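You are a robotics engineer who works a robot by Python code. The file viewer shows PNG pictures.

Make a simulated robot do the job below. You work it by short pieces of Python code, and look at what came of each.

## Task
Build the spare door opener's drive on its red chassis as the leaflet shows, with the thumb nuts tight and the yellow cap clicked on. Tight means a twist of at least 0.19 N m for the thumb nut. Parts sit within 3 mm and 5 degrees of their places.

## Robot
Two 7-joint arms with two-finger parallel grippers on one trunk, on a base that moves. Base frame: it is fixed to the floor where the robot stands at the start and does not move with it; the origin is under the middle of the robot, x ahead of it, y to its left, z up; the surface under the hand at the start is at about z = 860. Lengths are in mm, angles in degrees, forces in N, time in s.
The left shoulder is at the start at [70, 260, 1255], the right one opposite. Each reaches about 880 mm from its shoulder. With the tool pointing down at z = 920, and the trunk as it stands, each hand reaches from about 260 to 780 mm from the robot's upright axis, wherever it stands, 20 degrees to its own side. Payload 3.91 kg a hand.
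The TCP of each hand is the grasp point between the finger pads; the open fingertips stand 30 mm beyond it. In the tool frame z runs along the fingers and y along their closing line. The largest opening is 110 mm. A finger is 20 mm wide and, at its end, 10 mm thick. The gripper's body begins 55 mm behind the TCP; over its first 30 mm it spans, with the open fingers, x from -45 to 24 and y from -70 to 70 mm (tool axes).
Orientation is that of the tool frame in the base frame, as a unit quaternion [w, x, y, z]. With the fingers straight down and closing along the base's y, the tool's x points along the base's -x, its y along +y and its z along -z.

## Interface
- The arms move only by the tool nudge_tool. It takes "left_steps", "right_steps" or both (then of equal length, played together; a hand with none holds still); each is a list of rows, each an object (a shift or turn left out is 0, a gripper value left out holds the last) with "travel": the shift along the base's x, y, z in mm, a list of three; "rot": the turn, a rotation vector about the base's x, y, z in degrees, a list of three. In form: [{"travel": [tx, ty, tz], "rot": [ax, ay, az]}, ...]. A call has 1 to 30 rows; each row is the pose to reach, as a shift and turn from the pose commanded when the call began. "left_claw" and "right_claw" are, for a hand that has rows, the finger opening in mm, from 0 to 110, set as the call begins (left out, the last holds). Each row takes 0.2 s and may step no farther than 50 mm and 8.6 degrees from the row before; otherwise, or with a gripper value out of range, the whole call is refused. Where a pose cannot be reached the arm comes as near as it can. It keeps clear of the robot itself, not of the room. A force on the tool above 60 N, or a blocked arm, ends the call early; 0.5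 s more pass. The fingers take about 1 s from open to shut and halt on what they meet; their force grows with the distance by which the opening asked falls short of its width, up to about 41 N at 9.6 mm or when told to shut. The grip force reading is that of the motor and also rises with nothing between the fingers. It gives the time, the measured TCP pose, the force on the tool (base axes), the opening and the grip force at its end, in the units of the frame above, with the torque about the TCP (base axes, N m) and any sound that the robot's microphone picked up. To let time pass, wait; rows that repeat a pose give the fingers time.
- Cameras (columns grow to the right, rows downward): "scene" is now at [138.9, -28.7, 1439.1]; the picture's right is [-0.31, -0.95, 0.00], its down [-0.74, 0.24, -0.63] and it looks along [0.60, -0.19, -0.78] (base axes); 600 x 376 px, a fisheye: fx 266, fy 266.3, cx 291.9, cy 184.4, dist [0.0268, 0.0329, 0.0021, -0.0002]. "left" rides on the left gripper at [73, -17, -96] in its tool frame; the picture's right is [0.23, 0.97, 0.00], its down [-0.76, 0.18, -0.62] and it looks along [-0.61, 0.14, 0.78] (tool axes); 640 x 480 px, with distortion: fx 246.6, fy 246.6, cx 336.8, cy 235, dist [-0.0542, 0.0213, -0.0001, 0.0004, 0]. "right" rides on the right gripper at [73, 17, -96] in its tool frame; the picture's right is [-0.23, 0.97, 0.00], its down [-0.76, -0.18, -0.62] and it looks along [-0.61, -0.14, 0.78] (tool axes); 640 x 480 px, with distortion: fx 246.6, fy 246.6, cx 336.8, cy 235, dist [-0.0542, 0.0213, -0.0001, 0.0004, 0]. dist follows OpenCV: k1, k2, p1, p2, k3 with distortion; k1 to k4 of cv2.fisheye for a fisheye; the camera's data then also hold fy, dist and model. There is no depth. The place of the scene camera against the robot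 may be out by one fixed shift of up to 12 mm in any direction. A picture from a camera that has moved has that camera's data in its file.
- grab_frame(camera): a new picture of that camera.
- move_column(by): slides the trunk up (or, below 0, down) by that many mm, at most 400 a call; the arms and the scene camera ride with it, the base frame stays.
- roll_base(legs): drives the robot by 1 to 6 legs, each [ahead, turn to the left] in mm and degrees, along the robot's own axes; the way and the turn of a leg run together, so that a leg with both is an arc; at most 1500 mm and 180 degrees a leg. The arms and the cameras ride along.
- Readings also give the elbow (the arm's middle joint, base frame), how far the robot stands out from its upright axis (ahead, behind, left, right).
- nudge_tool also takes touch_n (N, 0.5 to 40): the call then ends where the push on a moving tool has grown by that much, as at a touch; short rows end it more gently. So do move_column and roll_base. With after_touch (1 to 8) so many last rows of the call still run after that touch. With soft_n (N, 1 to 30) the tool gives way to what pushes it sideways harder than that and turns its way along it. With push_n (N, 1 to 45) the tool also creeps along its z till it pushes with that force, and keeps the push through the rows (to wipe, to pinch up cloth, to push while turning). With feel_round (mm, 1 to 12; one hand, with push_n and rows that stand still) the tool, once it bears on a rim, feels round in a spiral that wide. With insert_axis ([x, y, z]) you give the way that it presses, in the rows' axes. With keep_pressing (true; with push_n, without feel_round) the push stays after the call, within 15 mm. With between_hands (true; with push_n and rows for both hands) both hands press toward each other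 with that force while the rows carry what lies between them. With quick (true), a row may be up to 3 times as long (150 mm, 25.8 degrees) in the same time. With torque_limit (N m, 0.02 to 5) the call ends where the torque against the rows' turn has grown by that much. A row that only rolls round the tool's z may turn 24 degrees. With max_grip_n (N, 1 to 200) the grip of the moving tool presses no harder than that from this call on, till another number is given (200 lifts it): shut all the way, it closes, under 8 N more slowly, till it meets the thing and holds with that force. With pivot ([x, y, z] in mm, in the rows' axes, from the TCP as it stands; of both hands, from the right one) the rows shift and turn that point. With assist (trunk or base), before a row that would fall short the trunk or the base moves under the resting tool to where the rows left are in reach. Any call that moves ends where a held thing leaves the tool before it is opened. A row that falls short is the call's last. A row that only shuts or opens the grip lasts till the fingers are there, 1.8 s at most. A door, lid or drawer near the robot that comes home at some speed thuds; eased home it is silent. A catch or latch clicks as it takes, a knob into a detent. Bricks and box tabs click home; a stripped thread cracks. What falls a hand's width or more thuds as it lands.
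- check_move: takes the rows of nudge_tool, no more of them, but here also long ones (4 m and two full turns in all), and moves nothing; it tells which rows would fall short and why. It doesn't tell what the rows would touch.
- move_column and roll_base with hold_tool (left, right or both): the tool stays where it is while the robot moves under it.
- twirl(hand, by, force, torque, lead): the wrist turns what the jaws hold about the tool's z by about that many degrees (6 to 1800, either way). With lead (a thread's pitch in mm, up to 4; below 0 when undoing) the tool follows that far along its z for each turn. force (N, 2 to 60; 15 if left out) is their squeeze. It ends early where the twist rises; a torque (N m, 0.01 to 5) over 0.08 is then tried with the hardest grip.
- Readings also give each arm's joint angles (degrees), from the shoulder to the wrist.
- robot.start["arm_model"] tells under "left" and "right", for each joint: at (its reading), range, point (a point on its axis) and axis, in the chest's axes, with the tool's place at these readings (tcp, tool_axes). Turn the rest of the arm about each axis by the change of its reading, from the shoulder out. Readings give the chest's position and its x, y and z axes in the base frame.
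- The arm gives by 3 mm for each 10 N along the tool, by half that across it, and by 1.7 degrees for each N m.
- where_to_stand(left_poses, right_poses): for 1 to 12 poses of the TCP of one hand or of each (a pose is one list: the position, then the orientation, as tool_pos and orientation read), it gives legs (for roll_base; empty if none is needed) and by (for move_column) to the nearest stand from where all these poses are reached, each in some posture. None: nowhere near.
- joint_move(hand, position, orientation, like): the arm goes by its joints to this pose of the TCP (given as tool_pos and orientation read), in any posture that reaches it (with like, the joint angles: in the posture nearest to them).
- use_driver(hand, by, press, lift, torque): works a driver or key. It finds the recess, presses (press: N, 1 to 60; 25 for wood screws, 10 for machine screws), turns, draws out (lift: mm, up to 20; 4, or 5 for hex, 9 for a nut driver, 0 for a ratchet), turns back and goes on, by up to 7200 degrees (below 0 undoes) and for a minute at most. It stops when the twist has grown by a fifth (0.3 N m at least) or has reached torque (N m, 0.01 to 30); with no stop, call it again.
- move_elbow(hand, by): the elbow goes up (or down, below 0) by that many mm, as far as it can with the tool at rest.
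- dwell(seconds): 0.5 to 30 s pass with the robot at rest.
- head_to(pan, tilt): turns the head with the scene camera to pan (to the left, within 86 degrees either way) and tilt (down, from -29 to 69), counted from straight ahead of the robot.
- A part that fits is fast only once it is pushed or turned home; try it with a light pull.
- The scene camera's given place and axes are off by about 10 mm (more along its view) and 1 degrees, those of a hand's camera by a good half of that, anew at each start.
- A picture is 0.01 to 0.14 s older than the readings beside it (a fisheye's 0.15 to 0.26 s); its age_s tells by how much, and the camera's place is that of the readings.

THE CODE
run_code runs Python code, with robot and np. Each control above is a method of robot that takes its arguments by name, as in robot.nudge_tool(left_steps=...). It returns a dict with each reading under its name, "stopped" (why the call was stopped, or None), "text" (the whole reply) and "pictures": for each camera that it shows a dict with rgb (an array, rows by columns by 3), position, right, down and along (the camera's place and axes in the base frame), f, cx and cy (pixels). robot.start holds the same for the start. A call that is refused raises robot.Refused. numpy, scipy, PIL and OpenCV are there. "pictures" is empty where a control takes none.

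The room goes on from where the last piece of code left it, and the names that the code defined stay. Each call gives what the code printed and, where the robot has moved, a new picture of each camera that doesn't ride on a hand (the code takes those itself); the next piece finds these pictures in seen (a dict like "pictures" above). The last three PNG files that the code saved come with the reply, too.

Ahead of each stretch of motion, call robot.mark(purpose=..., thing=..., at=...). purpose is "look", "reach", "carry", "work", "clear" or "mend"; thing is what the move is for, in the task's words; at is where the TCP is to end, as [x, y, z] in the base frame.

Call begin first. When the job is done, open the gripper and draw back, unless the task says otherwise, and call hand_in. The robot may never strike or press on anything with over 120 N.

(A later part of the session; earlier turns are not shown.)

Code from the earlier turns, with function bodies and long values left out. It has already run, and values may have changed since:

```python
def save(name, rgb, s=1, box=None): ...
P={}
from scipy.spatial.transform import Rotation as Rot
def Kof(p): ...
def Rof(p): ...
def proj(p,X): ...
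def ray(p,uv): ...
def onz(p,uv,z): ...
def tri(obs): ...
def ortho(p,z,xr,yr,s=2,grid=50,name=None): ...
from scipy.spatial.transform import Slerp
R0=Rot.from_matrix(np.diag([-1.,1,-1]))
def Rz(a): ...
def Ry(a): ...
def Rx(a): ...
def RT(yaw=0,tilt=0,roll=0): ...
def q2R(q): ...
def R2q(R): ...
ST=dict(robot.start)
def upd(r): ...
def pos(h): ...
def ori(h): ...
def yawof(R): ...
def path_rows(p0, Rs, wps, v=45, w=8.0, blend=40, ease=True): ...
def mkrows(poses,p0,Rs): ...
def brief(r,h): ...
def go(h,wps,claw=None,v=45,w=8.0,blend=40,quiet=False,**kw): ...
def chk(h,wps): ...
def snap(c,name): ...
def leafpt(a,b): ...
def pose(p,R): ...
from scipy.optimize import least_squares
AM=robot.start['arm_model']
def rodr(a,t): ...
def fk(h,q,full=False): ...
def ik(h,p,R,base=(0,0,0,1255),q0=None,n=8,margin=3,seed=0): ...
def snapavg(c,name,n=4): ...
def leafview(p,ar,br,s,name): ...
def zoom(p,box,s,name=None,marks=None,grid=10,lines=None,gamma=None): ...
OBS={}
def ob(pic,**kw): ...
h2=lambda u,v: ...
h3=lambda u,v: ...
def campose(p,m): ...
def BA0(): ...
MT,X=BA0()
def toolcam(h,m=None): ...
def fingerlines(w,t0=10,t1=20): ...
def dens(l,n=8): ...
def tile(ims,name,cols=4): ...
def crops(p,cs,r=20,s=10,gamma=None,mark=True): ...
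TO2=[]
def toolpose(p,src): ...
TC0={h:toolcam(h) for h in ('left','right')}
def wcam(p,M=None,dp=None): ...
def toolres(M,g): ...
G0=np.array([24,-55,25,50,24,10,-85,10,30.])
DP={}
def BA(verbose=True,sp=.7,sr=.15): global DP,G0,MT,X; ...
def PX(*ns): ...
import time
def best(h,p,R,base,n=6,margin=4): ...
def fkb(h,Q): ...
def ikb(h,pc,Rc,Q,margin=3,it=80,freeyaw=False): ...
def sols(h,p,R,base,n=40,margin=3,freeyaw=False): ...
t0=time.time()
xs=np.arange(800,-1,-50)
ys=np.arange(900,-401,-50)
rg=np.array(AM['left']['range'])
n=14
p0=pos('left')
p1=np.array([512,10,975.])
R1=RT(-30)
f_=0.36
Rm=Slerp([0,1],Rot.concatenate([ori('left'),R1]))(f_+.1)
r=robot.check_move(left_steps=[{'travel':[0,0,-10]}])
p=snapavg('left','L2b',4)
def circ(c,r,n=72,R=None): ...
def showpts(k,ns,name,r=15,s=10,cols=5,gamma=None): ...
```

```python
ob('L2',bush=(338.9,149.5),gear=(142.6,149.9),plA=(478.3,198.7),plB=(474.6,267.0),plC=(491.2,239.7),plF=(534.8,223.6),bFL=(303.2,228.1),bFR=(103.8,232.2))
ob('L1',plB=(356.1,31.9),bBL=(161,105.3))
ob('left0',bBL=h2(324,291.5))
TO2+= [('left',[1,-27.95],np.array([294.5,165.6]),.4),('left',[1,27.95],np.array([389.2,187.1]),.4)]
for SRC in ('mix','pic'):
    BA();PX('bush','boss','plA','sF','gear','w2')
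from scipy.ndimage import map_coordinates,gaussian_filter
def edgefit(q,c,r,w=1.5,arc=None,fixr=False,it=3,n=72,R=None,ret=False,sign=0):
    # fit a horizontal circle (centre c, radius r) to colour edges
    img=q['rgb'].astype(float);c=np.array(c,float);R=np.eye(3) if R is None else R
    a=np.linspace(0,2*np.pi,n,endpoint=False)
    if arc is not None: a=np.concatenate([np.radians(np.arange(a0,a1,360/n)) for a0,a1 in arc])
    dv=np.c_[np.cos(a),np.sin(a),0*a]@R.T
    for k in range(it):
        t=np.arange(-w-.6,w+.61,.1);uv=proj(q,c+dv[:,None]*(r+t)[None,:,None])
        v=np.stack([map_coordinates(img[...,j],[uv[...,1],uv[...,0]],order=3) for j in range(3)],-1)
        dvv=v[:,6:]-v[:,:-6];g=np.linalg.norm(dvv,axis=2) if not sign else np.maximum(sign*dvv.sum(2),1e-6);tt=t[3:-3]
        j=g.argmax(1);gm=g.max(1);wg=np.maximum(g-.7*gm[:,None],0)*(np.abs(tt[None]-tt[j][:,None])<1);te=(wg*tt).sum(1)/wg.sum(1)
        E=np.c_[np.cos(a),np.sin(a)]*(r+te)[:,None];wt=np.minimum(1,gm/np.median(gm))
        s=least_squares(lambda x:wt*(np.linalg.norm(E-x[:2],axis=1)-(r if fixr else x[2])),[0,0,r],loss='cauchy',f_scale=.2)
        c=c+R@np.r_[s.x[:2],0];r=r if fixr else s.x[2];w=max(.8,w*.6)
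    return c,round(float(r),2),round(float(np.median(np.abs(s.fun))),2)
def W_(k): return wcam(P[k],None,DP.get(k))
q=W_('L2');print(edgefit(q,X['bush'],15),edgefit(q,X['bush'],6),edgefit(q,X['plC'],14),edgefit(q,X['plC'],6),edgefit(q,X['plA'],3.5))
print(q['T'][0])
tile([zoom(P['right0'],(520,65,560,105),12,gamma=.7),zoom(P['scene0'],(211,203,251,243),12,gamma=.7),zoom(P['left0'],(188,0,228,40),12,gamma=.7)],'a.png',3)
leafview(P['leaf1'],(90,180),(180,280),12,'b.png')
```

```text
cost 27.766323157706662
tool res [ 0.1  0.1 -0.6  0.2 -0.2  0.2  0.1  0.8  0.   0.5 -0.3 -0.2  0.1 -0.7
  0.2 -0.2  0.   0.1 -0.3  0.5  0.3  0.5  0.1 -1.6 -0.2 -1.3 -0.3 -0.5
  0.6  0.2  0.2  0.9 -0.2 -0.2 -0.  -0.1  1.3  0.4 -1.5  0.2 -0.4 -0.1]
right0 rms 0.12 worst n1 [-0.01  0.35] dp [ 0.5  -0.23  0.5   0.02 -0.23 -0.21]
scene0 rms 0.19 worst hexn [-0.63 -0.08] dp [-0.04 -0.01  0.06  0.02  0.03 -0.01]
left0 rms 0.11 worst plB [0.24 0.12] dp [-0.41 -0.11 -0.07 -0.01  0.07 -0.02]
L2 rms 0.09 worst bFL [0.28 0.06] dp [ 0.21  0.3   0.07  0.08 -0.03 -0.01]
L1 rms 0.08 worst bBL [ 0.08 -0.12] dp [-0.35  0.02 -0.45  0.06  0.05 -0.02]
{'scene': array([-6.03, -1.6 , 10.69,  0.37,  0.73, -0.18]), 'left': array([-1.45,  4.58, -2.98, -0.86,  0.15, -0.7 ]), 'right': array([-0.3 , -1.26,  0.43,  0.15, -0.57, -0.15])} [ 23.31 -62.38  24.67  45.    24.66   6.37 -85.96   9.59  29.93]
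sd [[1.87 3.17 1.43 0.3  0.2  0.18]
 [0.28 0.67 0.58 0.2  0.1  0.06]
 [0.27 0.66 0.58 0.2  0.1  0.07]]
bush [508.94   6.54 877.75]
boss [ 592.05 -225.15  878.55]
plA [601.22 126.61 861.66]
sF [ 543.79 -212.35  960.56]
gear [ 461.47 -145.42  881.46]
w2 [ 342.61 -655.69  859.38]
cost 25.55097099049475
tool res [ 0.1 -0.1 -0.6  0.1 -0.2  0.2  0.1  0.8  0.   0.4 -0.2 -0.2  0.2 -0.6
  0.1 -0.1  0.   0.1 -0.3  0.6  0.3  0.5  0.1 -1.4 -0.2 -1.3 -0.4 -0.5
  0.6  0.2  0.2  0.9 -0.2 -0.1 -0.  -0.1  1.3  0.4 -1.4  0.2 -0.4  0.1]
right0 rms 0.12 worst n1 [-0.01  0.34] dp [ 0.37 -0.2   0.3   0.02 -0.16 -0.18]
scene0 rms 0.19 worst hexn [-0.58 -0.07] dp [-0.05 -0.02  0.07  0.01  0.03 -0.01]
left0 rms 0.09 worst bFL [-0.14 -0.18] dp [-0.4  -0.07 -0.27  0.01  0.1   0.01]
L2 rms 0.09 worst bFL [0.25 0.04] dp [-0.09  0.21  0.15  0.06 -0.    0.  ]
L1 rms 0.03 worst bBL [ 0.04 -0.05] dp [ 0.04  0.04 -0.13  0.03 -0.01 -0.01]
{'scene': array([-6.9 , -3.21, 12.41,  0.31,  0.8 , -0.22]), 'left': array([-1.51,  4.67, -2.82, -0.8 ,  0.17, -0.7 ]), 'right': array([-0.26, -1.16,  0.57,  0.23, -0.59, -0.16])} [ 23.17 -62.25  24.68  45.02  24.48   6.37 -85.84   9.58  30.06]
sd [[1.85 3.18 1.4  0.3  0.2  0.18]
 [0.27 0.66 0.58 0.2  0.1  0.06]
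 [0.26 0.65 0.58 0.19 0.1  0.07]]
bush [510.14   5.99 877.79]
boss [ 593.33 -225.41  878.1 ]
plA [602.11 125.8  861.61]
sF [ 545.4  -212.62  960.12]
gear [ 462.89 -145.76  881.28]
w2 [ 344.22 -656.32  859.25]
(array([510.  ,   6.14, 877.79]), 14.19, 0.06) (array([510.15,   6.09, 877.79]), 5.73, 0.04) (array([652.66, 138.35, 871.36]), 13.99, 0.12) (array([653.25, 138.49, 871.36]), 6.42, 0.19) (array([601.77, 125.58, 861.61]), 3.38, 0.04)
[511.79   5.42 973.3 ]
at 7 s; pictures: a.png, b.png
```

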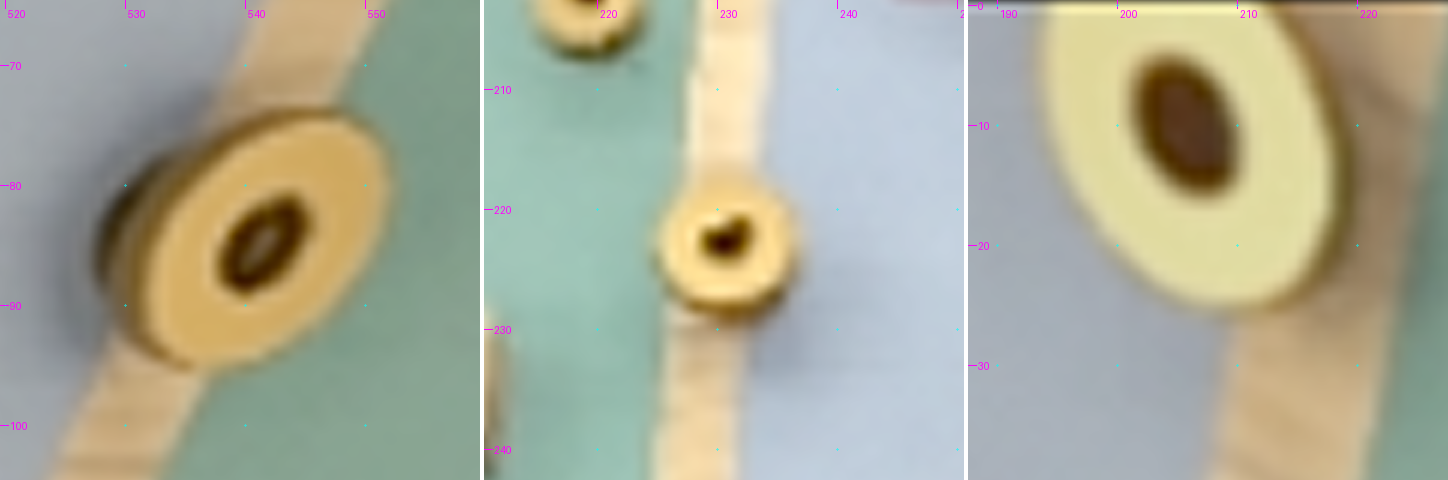

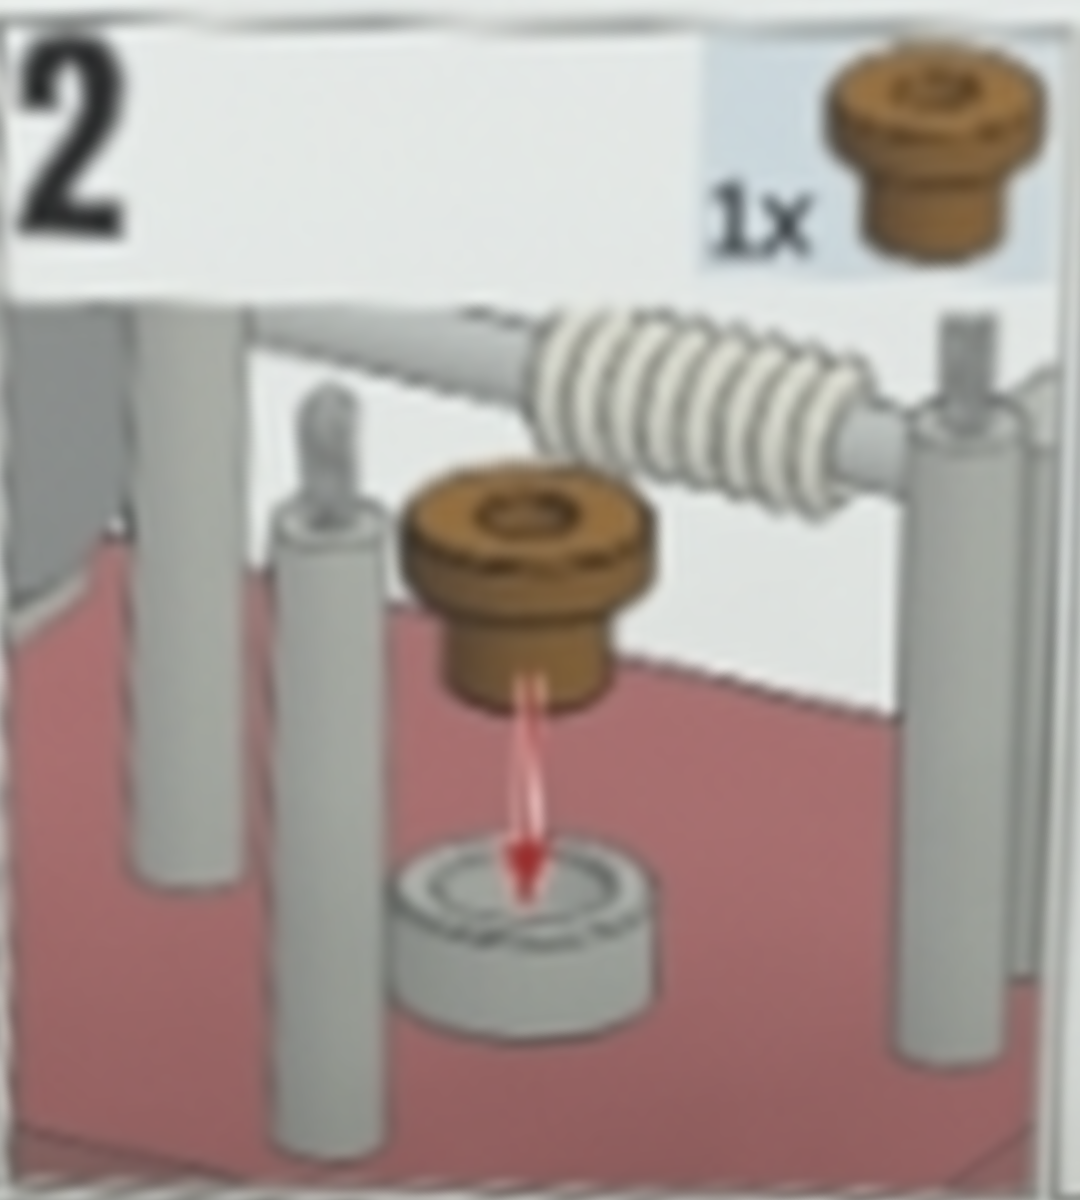

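```python
def pose_now(h):
    p=snap(h,'now_'+h);t,R=toolpose(p,'pic');return t,Rot.from_matrix(R)
def brief(r,h):
    t,R=pose_now(h)
    print(h,'t',r.get('time_s'),'pos',t.round(1),'yaw %.1f'%yawof(R),'z',R.as_matrix()[:2,2].round(3).tolist(),'F',r[h+'_contact_force'],'T',r[h+'_wrist_torque'],'w',r[h+'_grip_width'],'gf',r[h+'_grip_force'],'J',[round(j) for j in r[h+'_joint angles']],'stop',r['stopped'])
    known=set(robot.start.keys())
    for k,v in r.items():
        if k not in known and 'joints allow' not in k: print('   ',k,':',v)
LAST={}
def go(h,wps,claw=None,v=45,w=8.0,blend=40,quiet=False,**kw):
    p0,Rs=pose_now(h)
    poses=path_rows(p0,Rs,wps,v,w,blend)
    while poses:
        part,poses=poses[:30],poses[30:]
        a={h+'_steps':mkrows(part,p0,Rs)}
        if claw is not None: a[h+'_claw']=claw
        r=upd(robot.nudge_tool(**a,**kw)); p0,Rs=part[-1]
        if r['stopped']: break
    LAST['r']=r
    if not quiet: brief(r,h)
    return r
def claw(h,w,**kw):
    r=upd(robot.nudge_tool(**{h+'_steps':[{'travel':[0,0,0]}],h+'_claw':w},**kw));LAST['r']=r;brief(r,h);return r
def mark(p,t,at): robot.mark(purpose=p,thing=t,at=[float(x) for x in at])
def intool(q,X_): t,R=q['T'];return R.T@(np.array(X_)-t)
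def fromtool(q,x): t,R=q['T'];return t+R@np.array(x)
tg=np.array([510.1,6.1,900.7]);mark('reach','bronze bushing',tg)
go('left',[(tg,RT(-30))],claw=46,v=25)
snapavg('left','L3');q=W_('L3')
c=edgefit(q,X['bush'],5.7,w=2.5);print(c,intool(q,c[0]),edgefit(q,c[0],14.2))
zoom(q,(260,120,440,260),6,'a.png',lines=[proj(q,circ(X['bush'],14.2))])
```

```text
left t 8.2 pos [510.1   6.9 899.7] yaw -30.1 z [0.004, -0.001] F [0.2, 0.3, -0.3] T [0.0, 0.0, -0.02] w 46.0 gf 0.1 J [92, -2, -114, 83, -66, 5, 146] stop None
(array([510.14,   4.66, 877.79]), 6.88, 0.39) [-1.09 -1.94 21.91] (array([511.03,   4.79, 877.79]), 14.58, 0.38)
at 8 s; pictures: scene, a.png
```

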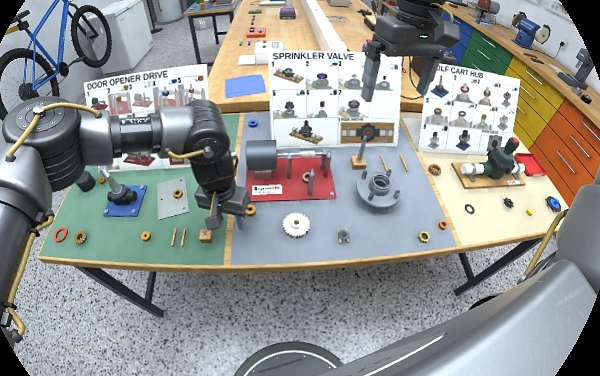

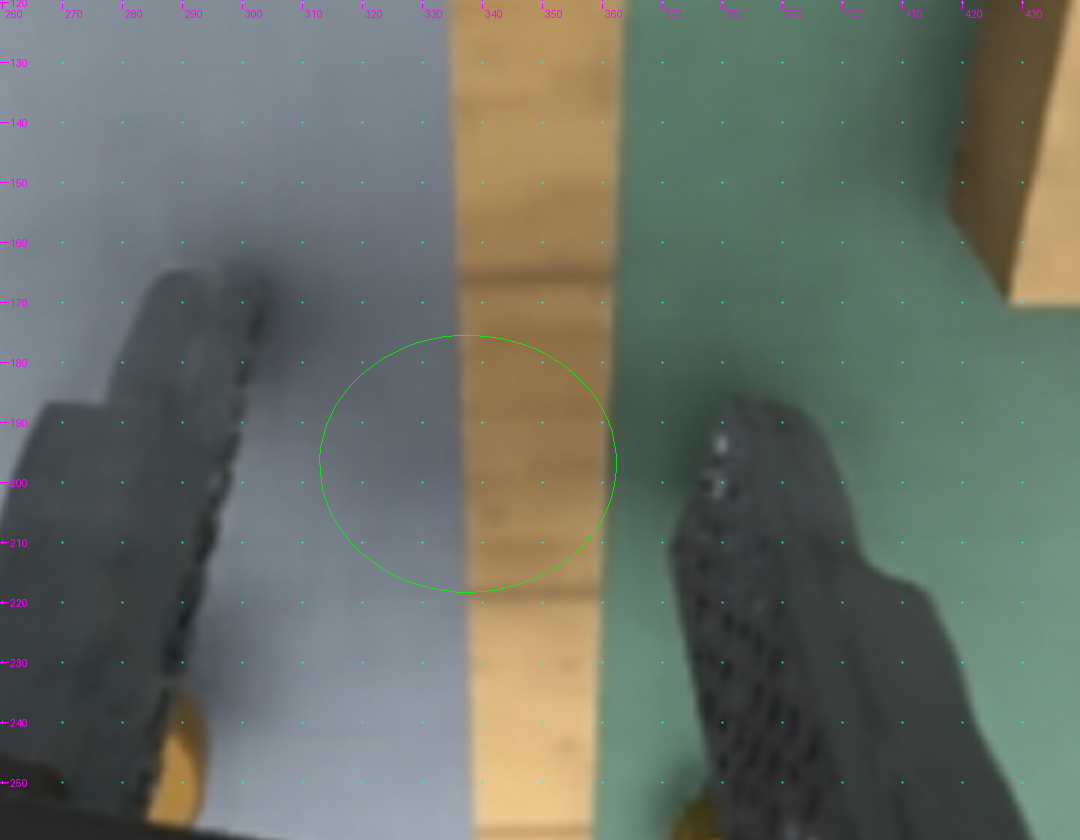

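```python
print(LAST['r']['text'])
s=snapavg('scene','S1',8)
zoom(s,(180,170,300,260),10,'a.png')
zoom(q,(0,0,640,320),2.5,'b.png',grid=20)
print(mkrows(path_rows(np.array([511.88,5.21,973.15]),RT(-30),[(tg,RT(-30))],25),np.array([511.88,5.21,973.15]),RT(-30)))
print(onz(wcam(s),(250,211),872))
```

```text
time_s: 8.2
left_tool_pos: [508.7, 7.1, 901.0]
left_orientation: [0.001, 0.26, 0.965, 0.0]
left_contact_force: [0.2, 0.3, -0.3]
left_wrist_torque: [0.0, 0.0, -0.02]
left_grip_width: 46.0
left_grip_force: 0.1
left_joint angles: [92.3, -2.3, -113.9, 83.1, -66.4, 5.0, 145.8]
left_elbow: [447.1, 220.3, 1256.7]
right_tool_pos: [459.4, -316.1, 1237.2]
right_orientation: [0.0, 0.0, 1.0, 0.0]
right_contact_force: [0.0, 0.4, 0.1]
right_wrist_torque: [0.0, -0.01, -0.02]
right_grip_width: 109.8
right_grip_force: 0.0
right_joint angles: [-27.9, 146.7, 41.4, 111.5, -66.1, 42.6, 155.3]
right_elbow: [243.4, -453.3, 1531.5]
left joints allow a turn about the tool's z of: [330.0, -30.0]
trunk travel left (down, up): [-765.0, 175.0]
robot x, y, heading: [2.9, 0.5, 0.1]
stands out: [557.0, 284.0, 323.0, 531.0]
chest position: [0.4, -1.1, 1255.8]
chest axes: [[1.0, 0.0, -0.0003], [0.0, 1.0, 0.0], [0.0003, 0.0, 1.0]]
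head pan, tilt: [-17.9, 51.0]
[{'travel': [-0.29666666666668107, 0.14833333333333343, -12.074999999999932], 'rot': [0.0, 0.0, 0.0]}, {'travel': [-0.8899999999999864, 0.4449999999999994, -36.22500000000002], 'rot': [0.0, 0.0, 0.0]}, {'travel': [-1.4833333333332916, 0.7416666666666663, -60.374999999999886], 'rot': [0.0, 0.0, 0.0]}, {'travel': [-1.7799999999999727, 0.8899999999999997, -72.44999999999993], 'rot': [0.0, 0.0, 0.0]}]
[533.26 -47.08 872.  ]
at 8 s; pictures: a.png, b.png
```

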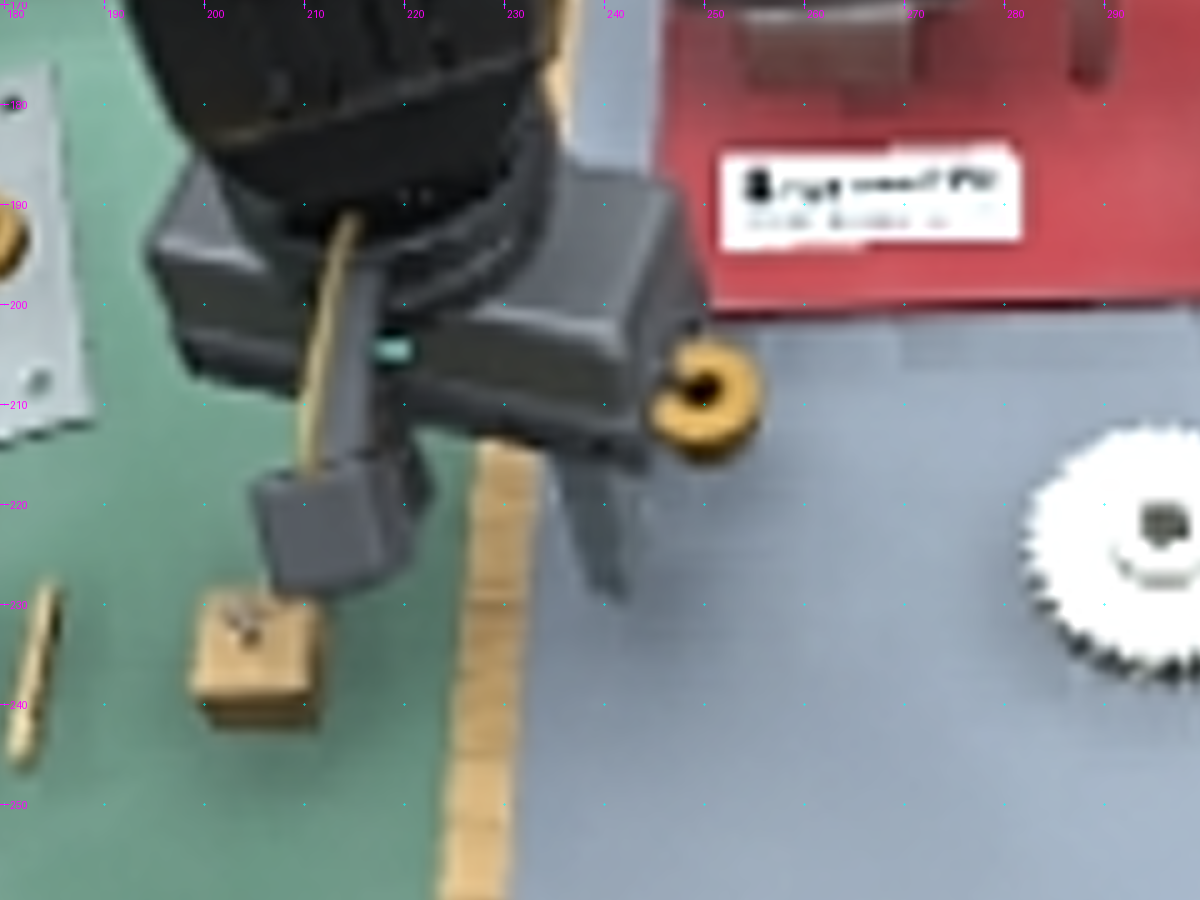

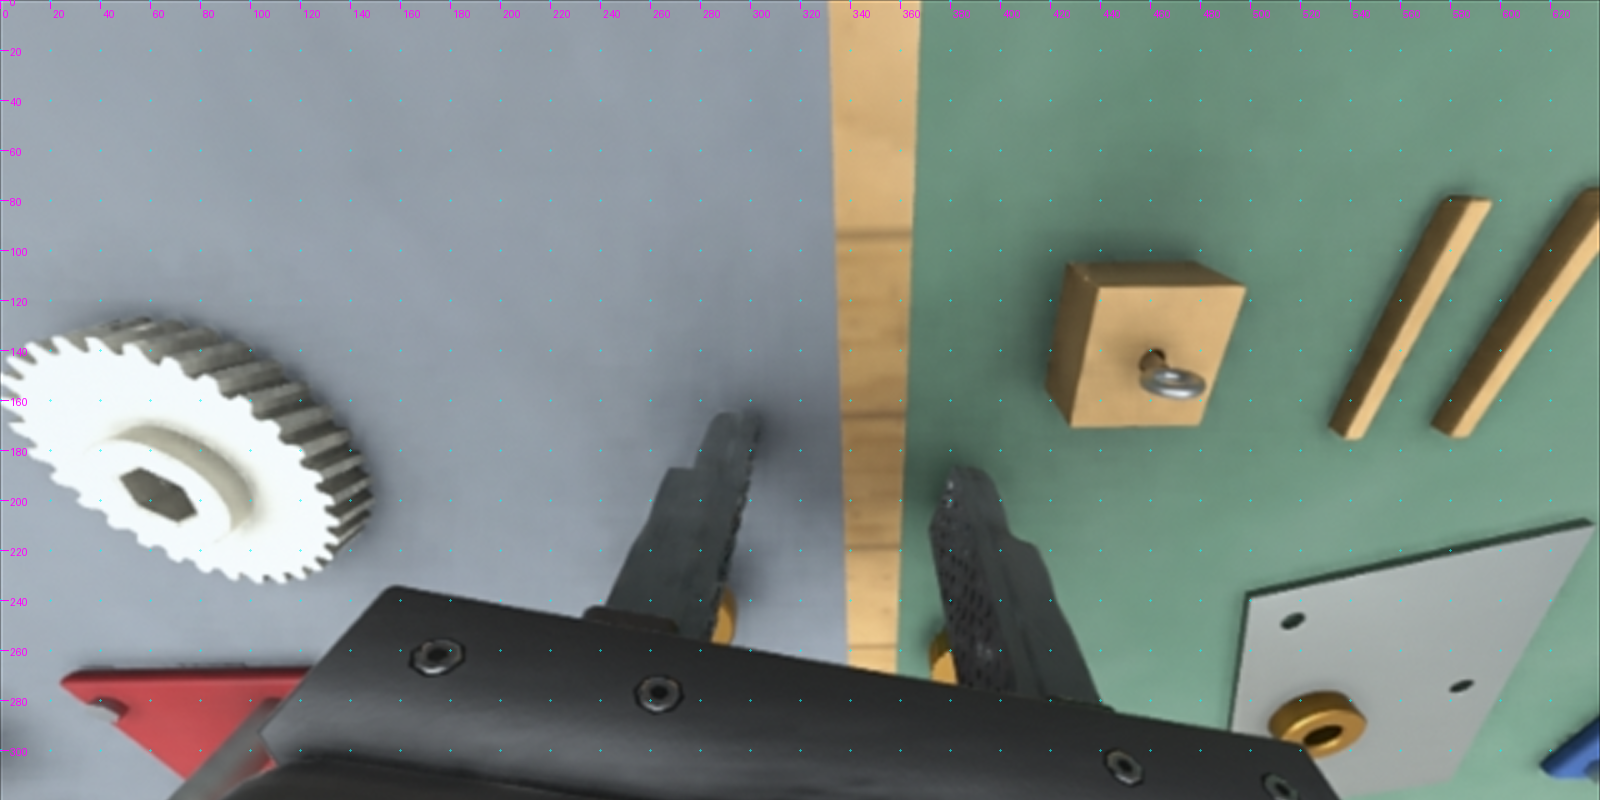

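```python
b=onz(wcam(s),(249.9,208.7),877.8);print(b)
t,R=pose_now('left')
mark('mend','bronze bushing',[b[0],b[1],901])
go('left',[(t+[0,0,30],None),([b[0],b[1],930],RT(-30))],claw=52,v=25,blend=12)
snapavg('left','L4');q=W_('L4')
c=edgefit(q,b,5.7,w=3);print(c,intool(q,c[0]),edgefit(q,c[0],14.2))
zoom(q,(260,120,440,260),6,'a.png',lines=[proj(q,circ(c[0],14.2))])
```

```text
[536.17 -48.17 877.8 ]
left t 9.7 pos [535.4 -47.7 929.5] yaw -30.2 z [-0.005, -0.006] F [0.0, -0.2, 0.1] T [0.0, 0.0, 0.04] w 52.1 gf 0.1 J [95, -11, -114, 69, -68, 14, 142] stop None
(array([535.62, -48.43, 877.8 ]), 5.51, 0.12) [-0.57 -0.09 51.67] (array([536.14, -48.53, 877.8 ]), 14.39, 0.13)
at 10 s; pictures: scene, a.png
```

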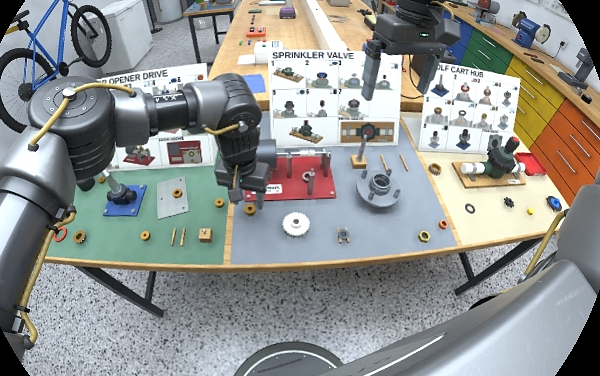

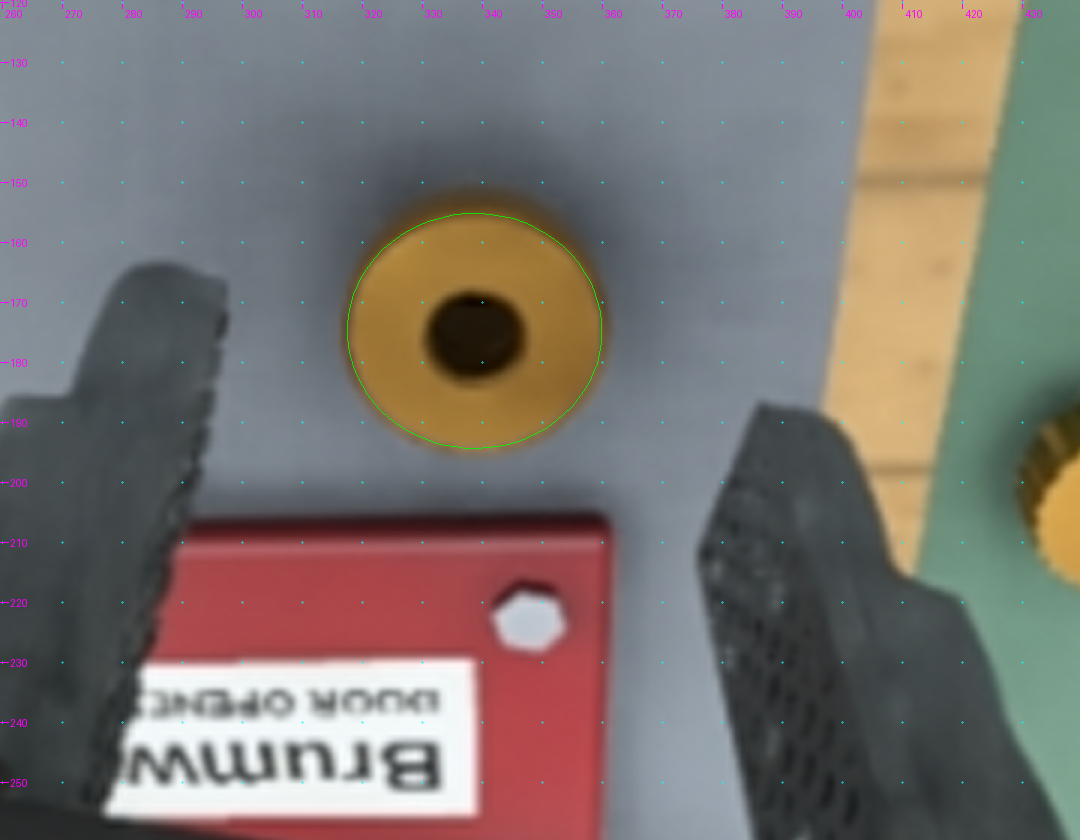

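```python
b=np.array([535.9,-48.45,877.8]);tg=np.array([b[0],b[1],901.0]);mark('reach','bronze bushing',tg)
go('left',[(tg,RT(-30))],v=12)
snapavg('left','L5');q=W_('L5')
c=edgefit(q,b,14.2,w=2.5);print(c,intool(q,c[0]))
if c[2]<.25 and np.linalg.norm(intool(q,c[0])[:2])<2:
    claw('left',0,max_grip_n=25)
    snapavg('left','L6');q=W_('L6')
    c=edgefit(q,b,5.7,w=2.5);print(c,intool(q,c[0]));c=edgefit(q,c[0],14.2);print(c,intool(q,c[0]))
zoom(q,(260,120,440,260),6,'a.png',lines=[proj(q,circ(c[0],14.2))])
```

```text
left t 11.0 pos [536.6 -48.1 903. ] yaw -29.7 z [0.0, 0.003] F [1.0, 0.1, 0.3] T [0.0, 0.0, -0.01] w 52.1 gf 0.1 J [92, -13, -116, 66, -67, 13, 140] stop None
(array([536.89, -49.02, 877.8 ]), 14.58, 0.21) [-0.69 -0.74 25.25]
left t 12.3 pos [536.6 -49.7 902.2] yaw -29.7 z [-0.001, 0.003] F [0.1, 0.5, 1.9] T [0.0, -0.01, -0.02] w 29.5 gf 22.5 J [92, -13, -116, 65, -67, 13, 140] stop None
    left_mean force : [0.03, -0.13, 0.32]
    right_mean force : [0.22, 0.15, 0.08]
(array([536.27, -49.26, 877.8 ]), 5.24, 0.11) [ 0.5   0.17 24.37]
(array([536.35, -49.2 , 877.8 ]), 15.0, 0.12) [ 0.45  0.26 24.37]
at 12 s; pictures: scene, a.png
```

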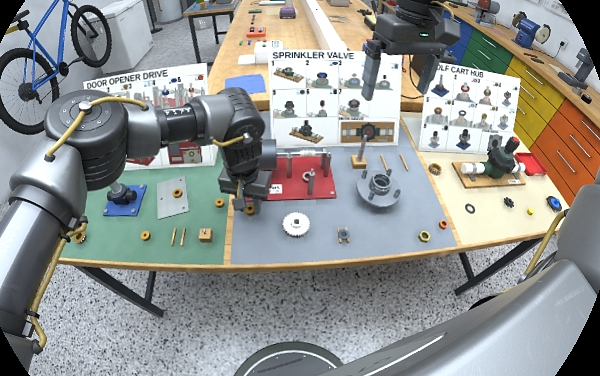

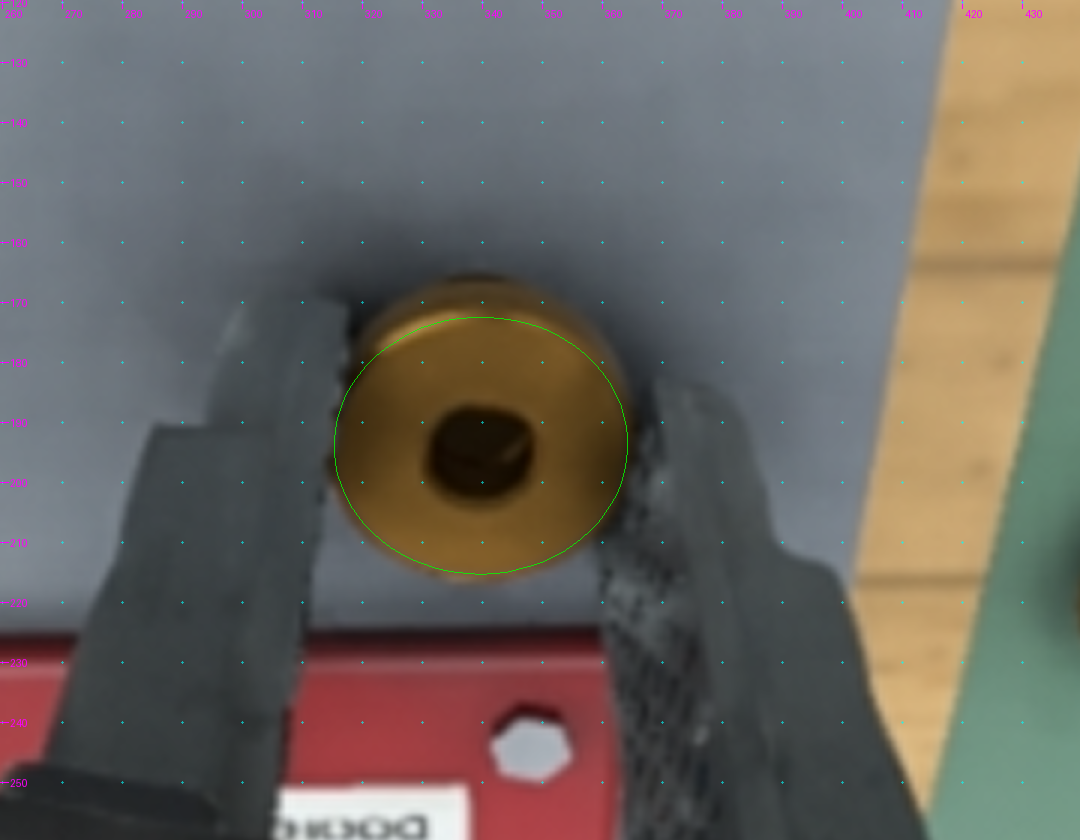

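```python
HB=np.array([0.45,0.25,24.4])
TT=[('left','blue',[889,-133,892],RT(-104,10)),('left','blueHi',[889,-133,1020],RT(-104,10)),('left','blue0',[889,-133,892],RT(-104,0)),('left','boss',[593,-225,907],RT(-55)),('left','bossHi',[593,-225,1050],RT(-55)),('left','n2',[539,237,892],RT(-20)),('left','n2hi',[560,150,1000],RT(-20)),('left','n1',[585,26,892],RT(-55)),('left','n3',[792,407,892],RT(0)),('left','plate',[652,140,892],RT(0)),('left','plateHi',[652,140,1020],RT(0)),('left','gear',[463,-146,900],RT(-60)),
('right','shaft',[610,-395,980],RT(0)),('right','boss',[593,-225,1000],RT(0)),('right','org',[331,-524,892],RT(-20)),('right','orgHi',[380,-480,1020],RT(-20)),('right','gear',[463,-146,900],RT(20)),('right','gearHi',[463,-146,1030],RT(20)),('right','wash',[401,-246,893],RT(20)),('right','spr',[304,-827,892],RT(-70)),('right','cap',[236,-880,892],RT(-70))]
for zc in (1255,1300,1345):
    print(zc)
    for h,n,p_,R_ in TT:
        Q,E,_=sols(h,p_,R_,(199,-45,-25,zc),n=12,margin=2,freeyaw=True);j=0 if E[0]<1 else E.argmin()
        print('  ',h,n,round(E[j],1),Q[j].round().astype(int).tolist())
```

```text
1255
   left blue 0.0 [95, 14, -135, 60, -42, 28, 68]
   left blueHi 0.0 [108, 16, -130, 67, -53, 33, 68]
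   left blue0 0.0 [95, 6, -140, 55, -48, 30, 69]
   left boss 0.0 [92, -1, -110, 100, -70, -2, 161]
   left bossHi 0.0 [106, 1, -99, 106, -78, 13, 165]
   left n2 30.7 [-64, 132, -18, 142, -2, -29, 136]
   left n2hi 67.7 [-45, 145, 4, 142, -26, 3, -194]
   left n1 0.0 [90, 30, -120, 140, -70, -23, 166]
   left n3 0.0 [99, 85, -122, 88, -67, 2, 118]
   left plate 0.0 [90, 60, -117, 135, -70, -19, 187]
   left plateHi 5.3 [134, -1, 145, 142, 23, -1, -179]
   left gear 0.0 [88, -8, -111, 128, -74, -14, 189]
   right shaft 0.0 [94, 20, -99, 98, -82, 3, -217]
   right boss 0.0 [123, -11, -133, 108, -35, 18, -180]
   right org 0.0 [-64, 136, 13, 135, -32, -20, 151]
   right orgHi 3.4 [132, -12, 145, 142, 32, -1, 158]
   right gear 0.0 [83, -12, -105, 121, -82, -12, -183]
   right gearHi 0.0 [101, -10, -90, 129, -81, 7, -175]
   right wash 0.0 [83, 2, -110, 140, -82, -20, -177]
   right spr 0.0 [-64, 118, 14, 78, -40, 21, 152]
   right cap 0.0 [-64, 116, 4, 67, -33, 31, 146]
1300
   left blue 0.0 [90, 12, -137, 55, -38, 29, 68]
   left blueHi 0.0 [103, 16, -132, 66, -49, 31, 68]
   left blue0 0.0 [90, 5, -143, 50, -45, 31, 69]
   left boss 0.0 [87, -2, -114, 96, -67, -5, 158]
   left bossHi 0.0 [102, 0, -102, 105, -75, 8, 165]
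   left n2 7.9 [89, 75, -145, 142, -48, -40, -214]
   left n2hi 55.3 [-56, 145, 5, 142, -23, -10, 166]
   left n1 0.0 [84, 30, -123, 134, -66, -28, 159]
   left n3 0.0 [91, 82, -124, 85, -57, 3, 119]
   left plate 0.0 [83, 58, -119, 129, -64, -24, 181]
   left plateHi 0.9 [124, 53, -145, 142, -58, -7, 192]
   left gear 0.0 [83, -8, -116, 122, -72, -19, 184]
   right shaft 0.0 [110, 8, -140, 100, -41, 12, -206]
   right boss 0.0 [91, 0, -98, 101, -82, -1, -194]
   right org 0.0 [75, -18, 107, 129, 82, -25, -207]
   right orgHi 0.0 [-59, 138, 36, 141, -53, -8, 170]
   right gear 0.0 [76, -11, -108, 115, -82, -19, -188]
   right gearHi 0.0 [95, -11, -95, 127, -82, 0, -176]
   right wash 0.0 [76, 4, -114, 133, -82, -27, -184]
   right spr 0.0 [72, 71, -97, 65, -66, 4, -229]
   right cap 0.0 [96, 46, 145, 61, 36, 29, 195]
1345
   left blue 0.0 [84, 9, -139, 48, -35, 30, 68]
   left blueHi 0.0 [99, 15, -133, 63, -45, 29, 68]
   left blue0 0.0 [83, 2, -145, 41, -42, 33, 68]
   left boss 0.0 [82, -3, -117, 90, -63, -8, 154]
   left bossHi 0.0 [97, 0, -106, 104, -73, 3, 163]
   left n2 0.0 [64, 75, -123, 137, -46, -44, 140]
   left n2hi 38.5 [-64, 145, 3, 142, -18, -21, 163]
   left n1 0.0 [79, 30, -126, 127, -61, -32, 152]
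   left n3 0.0 [83, 78, -126, 80, -47, 5, 120]
   left plate 0.0 [77, 56, -120, 123, -57, -27, 175]
   left plateHi 0.0 [96, 61, -115, 139, -75, -13, 191]
   left gear 0.0 [77, -8, -120, 116, -69, -24, 178]
   right shaft 0.0 [81, 19, -96, 90, -81, -8, -224]
   right boss 0.0 [84, 0, -99, 97, -82, -7, -197]
   right org 0.0 [49, 63, -80, 122, -75, -30, -221]
   right orgHi 0.0 [-64, 142, 28, 138, -43, -15, 167]
   right gear 0.0 [69, -9, -110, 109, -81, -24, -195]
   right gearHi 0.0 [89, -12, -101, 124, -82, -7, -179]
   right wash 0.0 [68, 6, -114, 126, -81, -33, -193]
   right spr 0.0 [90, 35, 145, 67, 37, 19, 204]
   right cap 0.0 [82, 46, 145, 50, 45, 25, -153]
at 12 s; pictures: none, as the robot has not moved
```

```python
for L,zc in ((180,1330),(180,1360),(165,1345)):
    Rr=L/np.radians(25);base=(Rr*np.sin(np.radians(25)),-1-Rr*(1-np.cos(np.radians(25))),-25,zc);print(L,base)
    for h,n,p_,R_ in TT:
        if n in('blue','blue0','blueHi','n2','n2hi','cap','plateHi','n3'):
            Q,E,_=sols(h,p_,R_,base,n=12,margin=2,freeyaw=True);j=0 if E[0]<1 else E.argmin()
            print('  ',h,n,round(E[j],1),Q[j].round().astype(int).tolist())
```

```text
180 (np.float64(174.34254774886006), np.float64(-39.650812307494185), -25, 1330)
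   left blue 0.0 [83, 6, -142, 37, -35, 39, 66]
   left blueHi 0.0 [99, 12, -136, 54, -46, 36, 65]
   left blue0 1.4 [78, -4, 145, 19, 49, 44, -207]
   left n2 0.0 [71, 75, -124, 136, -52, -39, 144]
   left n2hi 28.1 [-62, 145, 8, 142, -25, -19, 168]
   left n3 0.0 [85, 75, -126, 77, -50, 7, 119]
   left plateHi 0.0 [98, 61, -113, 135, -76, -8, 188]
   right cap 0.0 [85, 45, 145, 48, 45, 28, 208]
180 (np.float64(174.34254774886006), np.float64(-39.650812307494185), -25, 1360)
   left blue 0.0 [77, 3, -145, 27, -33, 43, 66]
   left blueHi 0.0 [96, 11, -137, 52, -43, 36, 66]
   left blue0 0.0 [64, -8, 11, 7, 34, -66, -109]
   left n2 0.0 [65, 73, -123, 131, -45, -40, 139]
   left n2hi 16.3 [103, -4, 145, 142, 40, -26, 157]
   left n3 0.0 [80, 72, -126, 73, -44, 9, 121]
   left plateHi 0.0 [94, 60, -115, 132, -72, -13, 185]
   right cap 0.0 [75, 45, 145, 37, 52, 26, -141]
165 (np.float64(159.8140021031217), np.float64(-36.429911281869664), -25, 1345)
   left blue 0.0 [65, -5, 22, 7, 32, -66, -114]
   left blueHi 0.0 [96, 9, -139, 46, -44, 41, 64]
   left blue0 0.0 [64, -6, 5, 9, 22, -71, -97]
   left n2 0.0 [70, 73, -124, 132, -49, -37, 142]
   left n2hi 12.5 [-64, 145, 10, 142, -26, -24, 169]
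   left n3 0.0 [82, 72, -126, 71, -47, 10, 120]
   left plateHi 0.0 [96, 60, -114, 131, -74, -10, 184]
   right cap 0.0 [78, 44, 145, 38, 50, 28, 218]
at 12 s; pictures: none, as the robot has not moved
```

```python
mark('carry','bronze bushing',[593,-225,910])
t,R=pose_now('left')
go('left',[(t+[0,0,35],None),([440,2,972],RT(-30))],v=30,blend=20)
r=upd(robot.move_column(by=60));brief(r,'left')
if ST['left_grip_width']>25 and pose_now('left')[0][2]>1022:
    r=upd(robot.roll_base(legs=[[195,-25]]));print(r['text']);brief(r,'left')
snapavg('left','L7');q=W_('L7')
zoom(q,(0,0,640,320),2.5,'a.png',grid=20,marks=proj(q,np.array(list(X.values()))))
snapavg('right','R1');q=W_('R1')
zoom(q,(0,0,640,320),2.5,'b.png',grid=20,marks=proj(q,np.array(list(X.values()))))
```

```text
left t 14.2 pos [439.9   4.8 972.4] yaw -30.3 z [0.002, 0.002] F [0.3, -0.8, -1.3] T [0.0, -0.01, -0.05] w 29.5 gf 22.9 J [99, 0, -106, 104, -72, 5, 163] stop None
left t 15.6 pos [ 440.2    3.5 1031.3] yaw -30.2 z [0.002, 0.002] F [-0.6, 0.9, -1.1] T [0.0, 0.02, 0.01] w 29.5 gf 23.3 J [99, 0, -106, 104, -72, 5, 163] stop None
time_s: 17.9
left_tool_pos: [585.9, -218.3, 1033.6]
left_orientation: [0.001, 0.462, 0.887, 0.001]
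left_contact_force: [-0.8, 0.2, -0.4]
left_wrist_torque: [-0.06, -0.01, -0.03]
left_grip_width: 29.5
left_grip_force: 22.7
left_joint angles: [99.3, -0.1, -106.2, 103.6, -72.3, 5.2, 162.9]
left_elbow: [684.9, -17.0, 1370.1]
right_tool_pos: [470.1, -518.9, 1299.6]
right_orientation: [0.0, 0.214, 0.977, 0.0]
right_contact_force: [-0.1, 0.2, -0.2]
right_wrist_torque: [-0.04, -0.04, -0.01]
right_grip_width: 109.8
right_grip_force: 0.1
right_joint angles: [-27.9, 146.6, 41.5, 111.6, -66.1, 42.5, 155.3]
right_elbow: [221.1, -551.0, 1592.6]
trunk travel left (down, up): [-826.0, 114.0]
robot x, y, heading: [188.5, -40.7, -25.0]
stands out: [510.0, 284.0, 323.0, 531.0]
chest position: [186.2, -39.7, 1315.7]
chest axes: [[0.9081, -0.4187, 0.0009], [0.4187, 0.9081, -0.0005], [-0.0006, 0.0008, 1.0]]
head pan, tilt: [-17.9, 51.0]
left t 17.9 pos [ 588.1 -218.8 1033. ] yaw -54.9 z [0.004, 0.001] F [-0.8, 0.2, -0.4] T [-0.06, -0.01, -0.03] w 29.5 gf 22.7 J [99, 0, -106, 104, -72, 5, 163] stop None
at 18 s; pictures: scene, a.png, b.png
```

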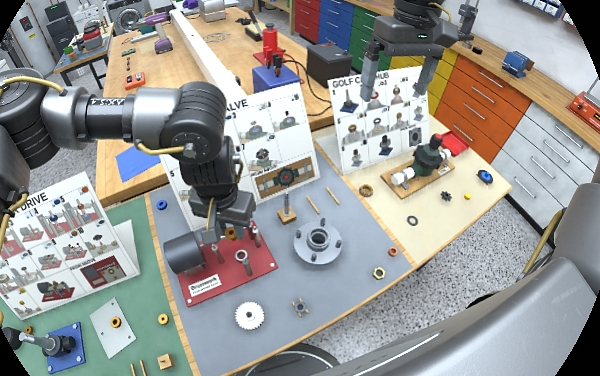

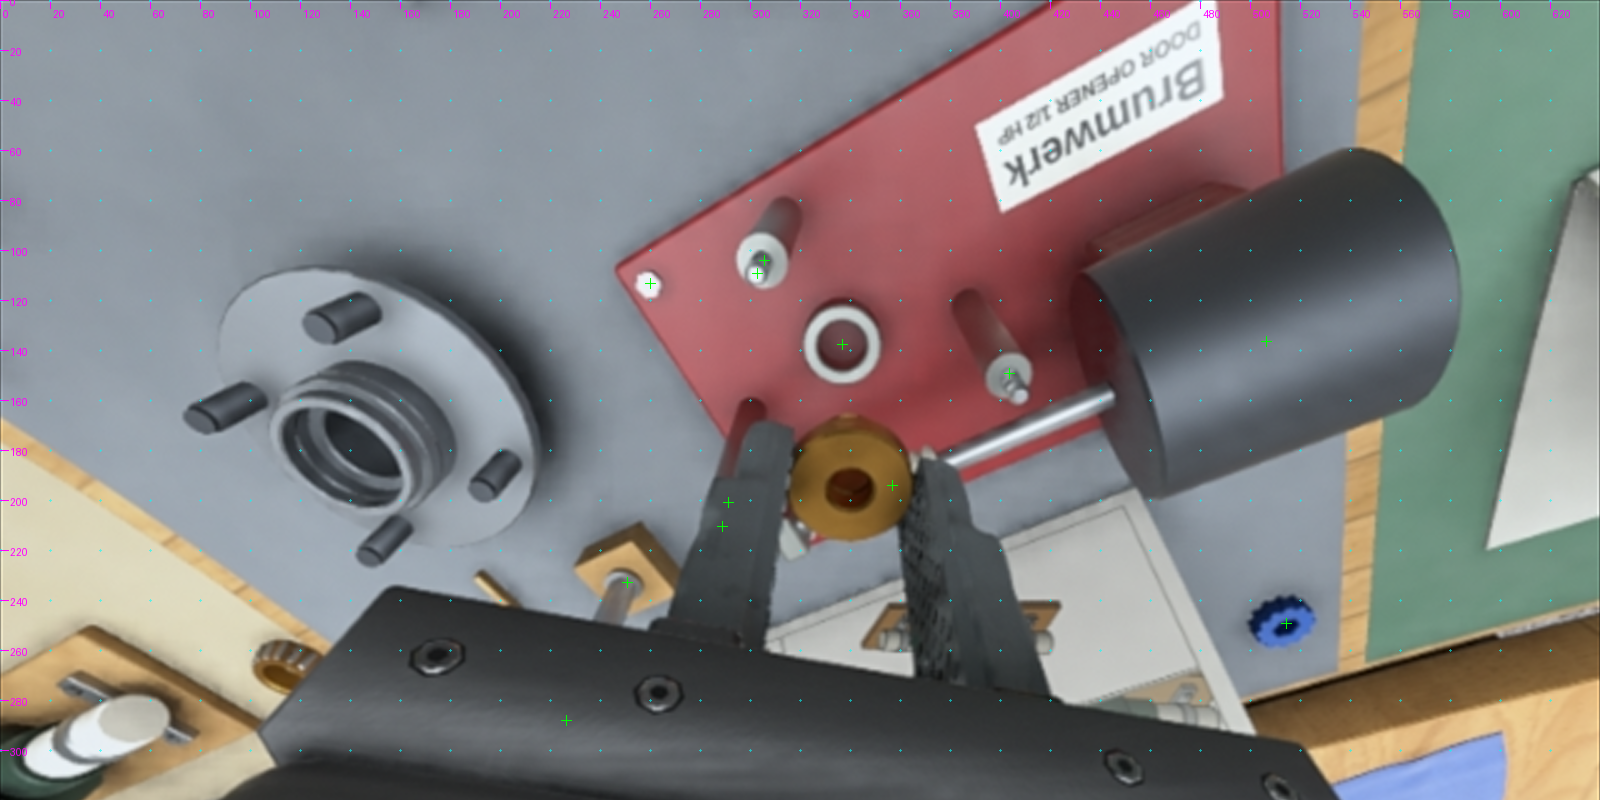

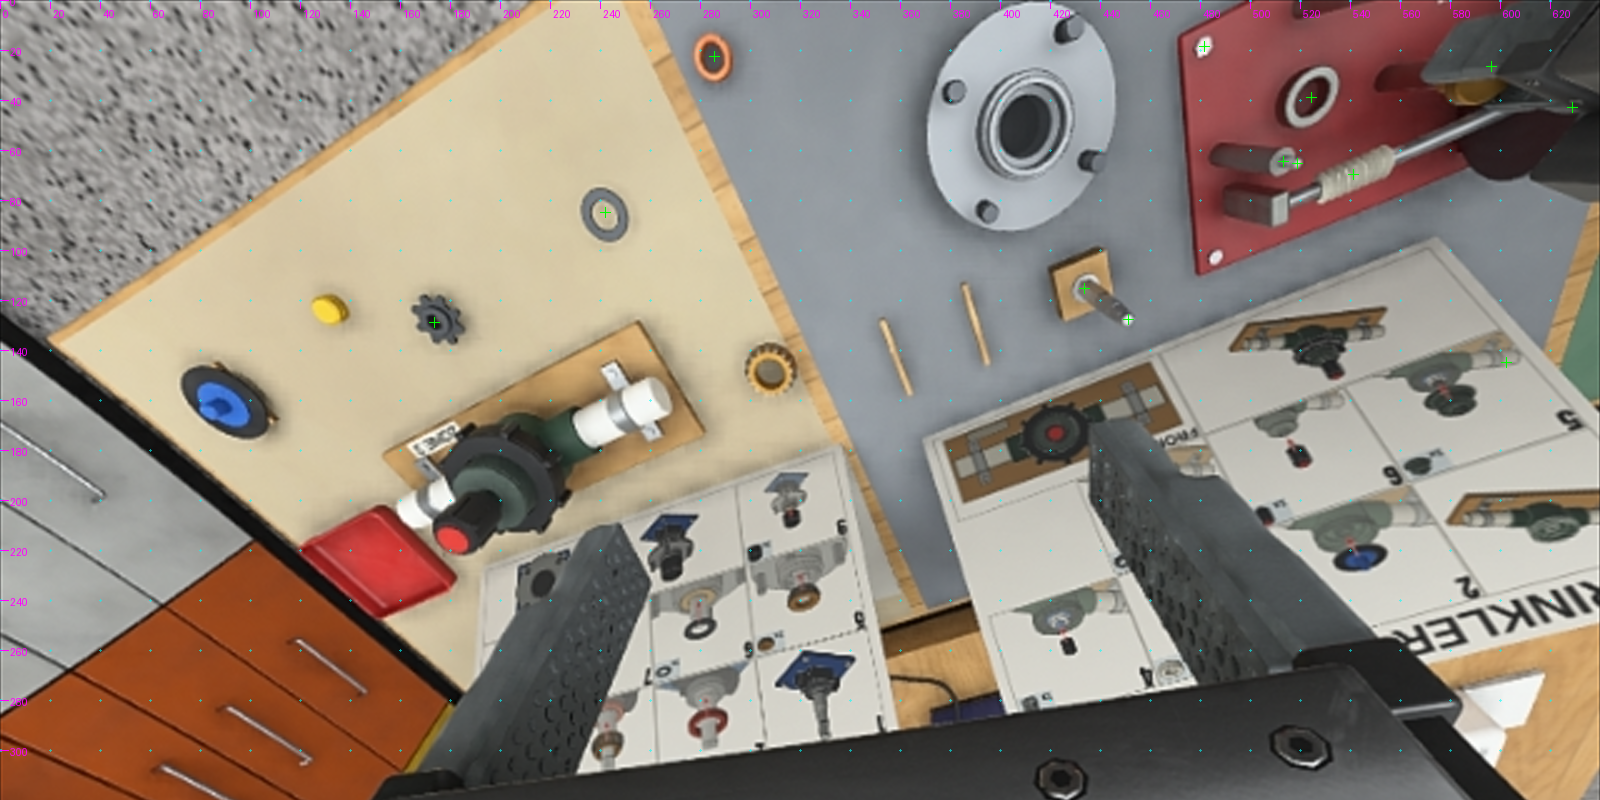

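```python
X['sL']=X['pL']+[0,0,16];X['bBR']=onz(W_('right0'),OBS['right0']['bBR'],X['bFR'][2]);X['cap']=onz(W_('R1'),(131,123),872)
showpts('L7',['boss','pF','sF','pL','sL','bFR','shB','blue'],'a.png')
showpts('R1',['boss','pR','sR','bFR','bBR','shB','shT','org','w2','spr','cap','worm'],'b.png')
snapavg('scene','S2',6)
showpts('S2',['boss','bFL','bFR','gear','wash','org','hexn','w2','spr','cap','blue','n1','plC','n3','shT'],'c.png',r=10,s=15)
```

```text
{'boss': [336.9, 137.5], 'pF': [305.3, 104.0], 'sF': [302.9, 109.1], 'pL': [403.7, 149.0], 'sL': [408.3, 157.0], 'bFR': [259.8, 113.1], 'shB': [250.8, 232.8], 'blue': [514.3, 249.0]}
{'boss': [524.4, 38.5], 'pR': [512.9, 64.4], 'sR': [518.8, 65.1], 'bFR': [481.3, 18.5], 'bBR': [485.8, 102.6], 'shB': [433.5, 115.2], 'shT': [451.2, 127.5], 'org': [285.6, 22.2], 'w2': [242.0, 84.8], 'spr': [173.6, 128.5], 'cap': [131.0, 123.0], 'worm': [541.1, 69.5]}
{'boss': [241.6, 254.8], 'bFL': [189.8, 300.2], 'bFR': [272.4, 264.1], 'gear': [249.2, 314.0], 'wash': [300.2, 306.1], 'org': [392.9, 250.5], 'hexn': [379.0, 272.5], 'w2': [412.4, 220.4], 'spr': [446.6, 194.5], 'cap': [467.5, 195.2], 'blue': [161.9, 204.5], 'n1': [163.5, 318.1], 'plC': [115.6, 321.3], 'n3': [28.0, 329.5], 'shT': [286.8, 192.3]}
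at 18 s; pictures: a.png, b.png, c.png
```

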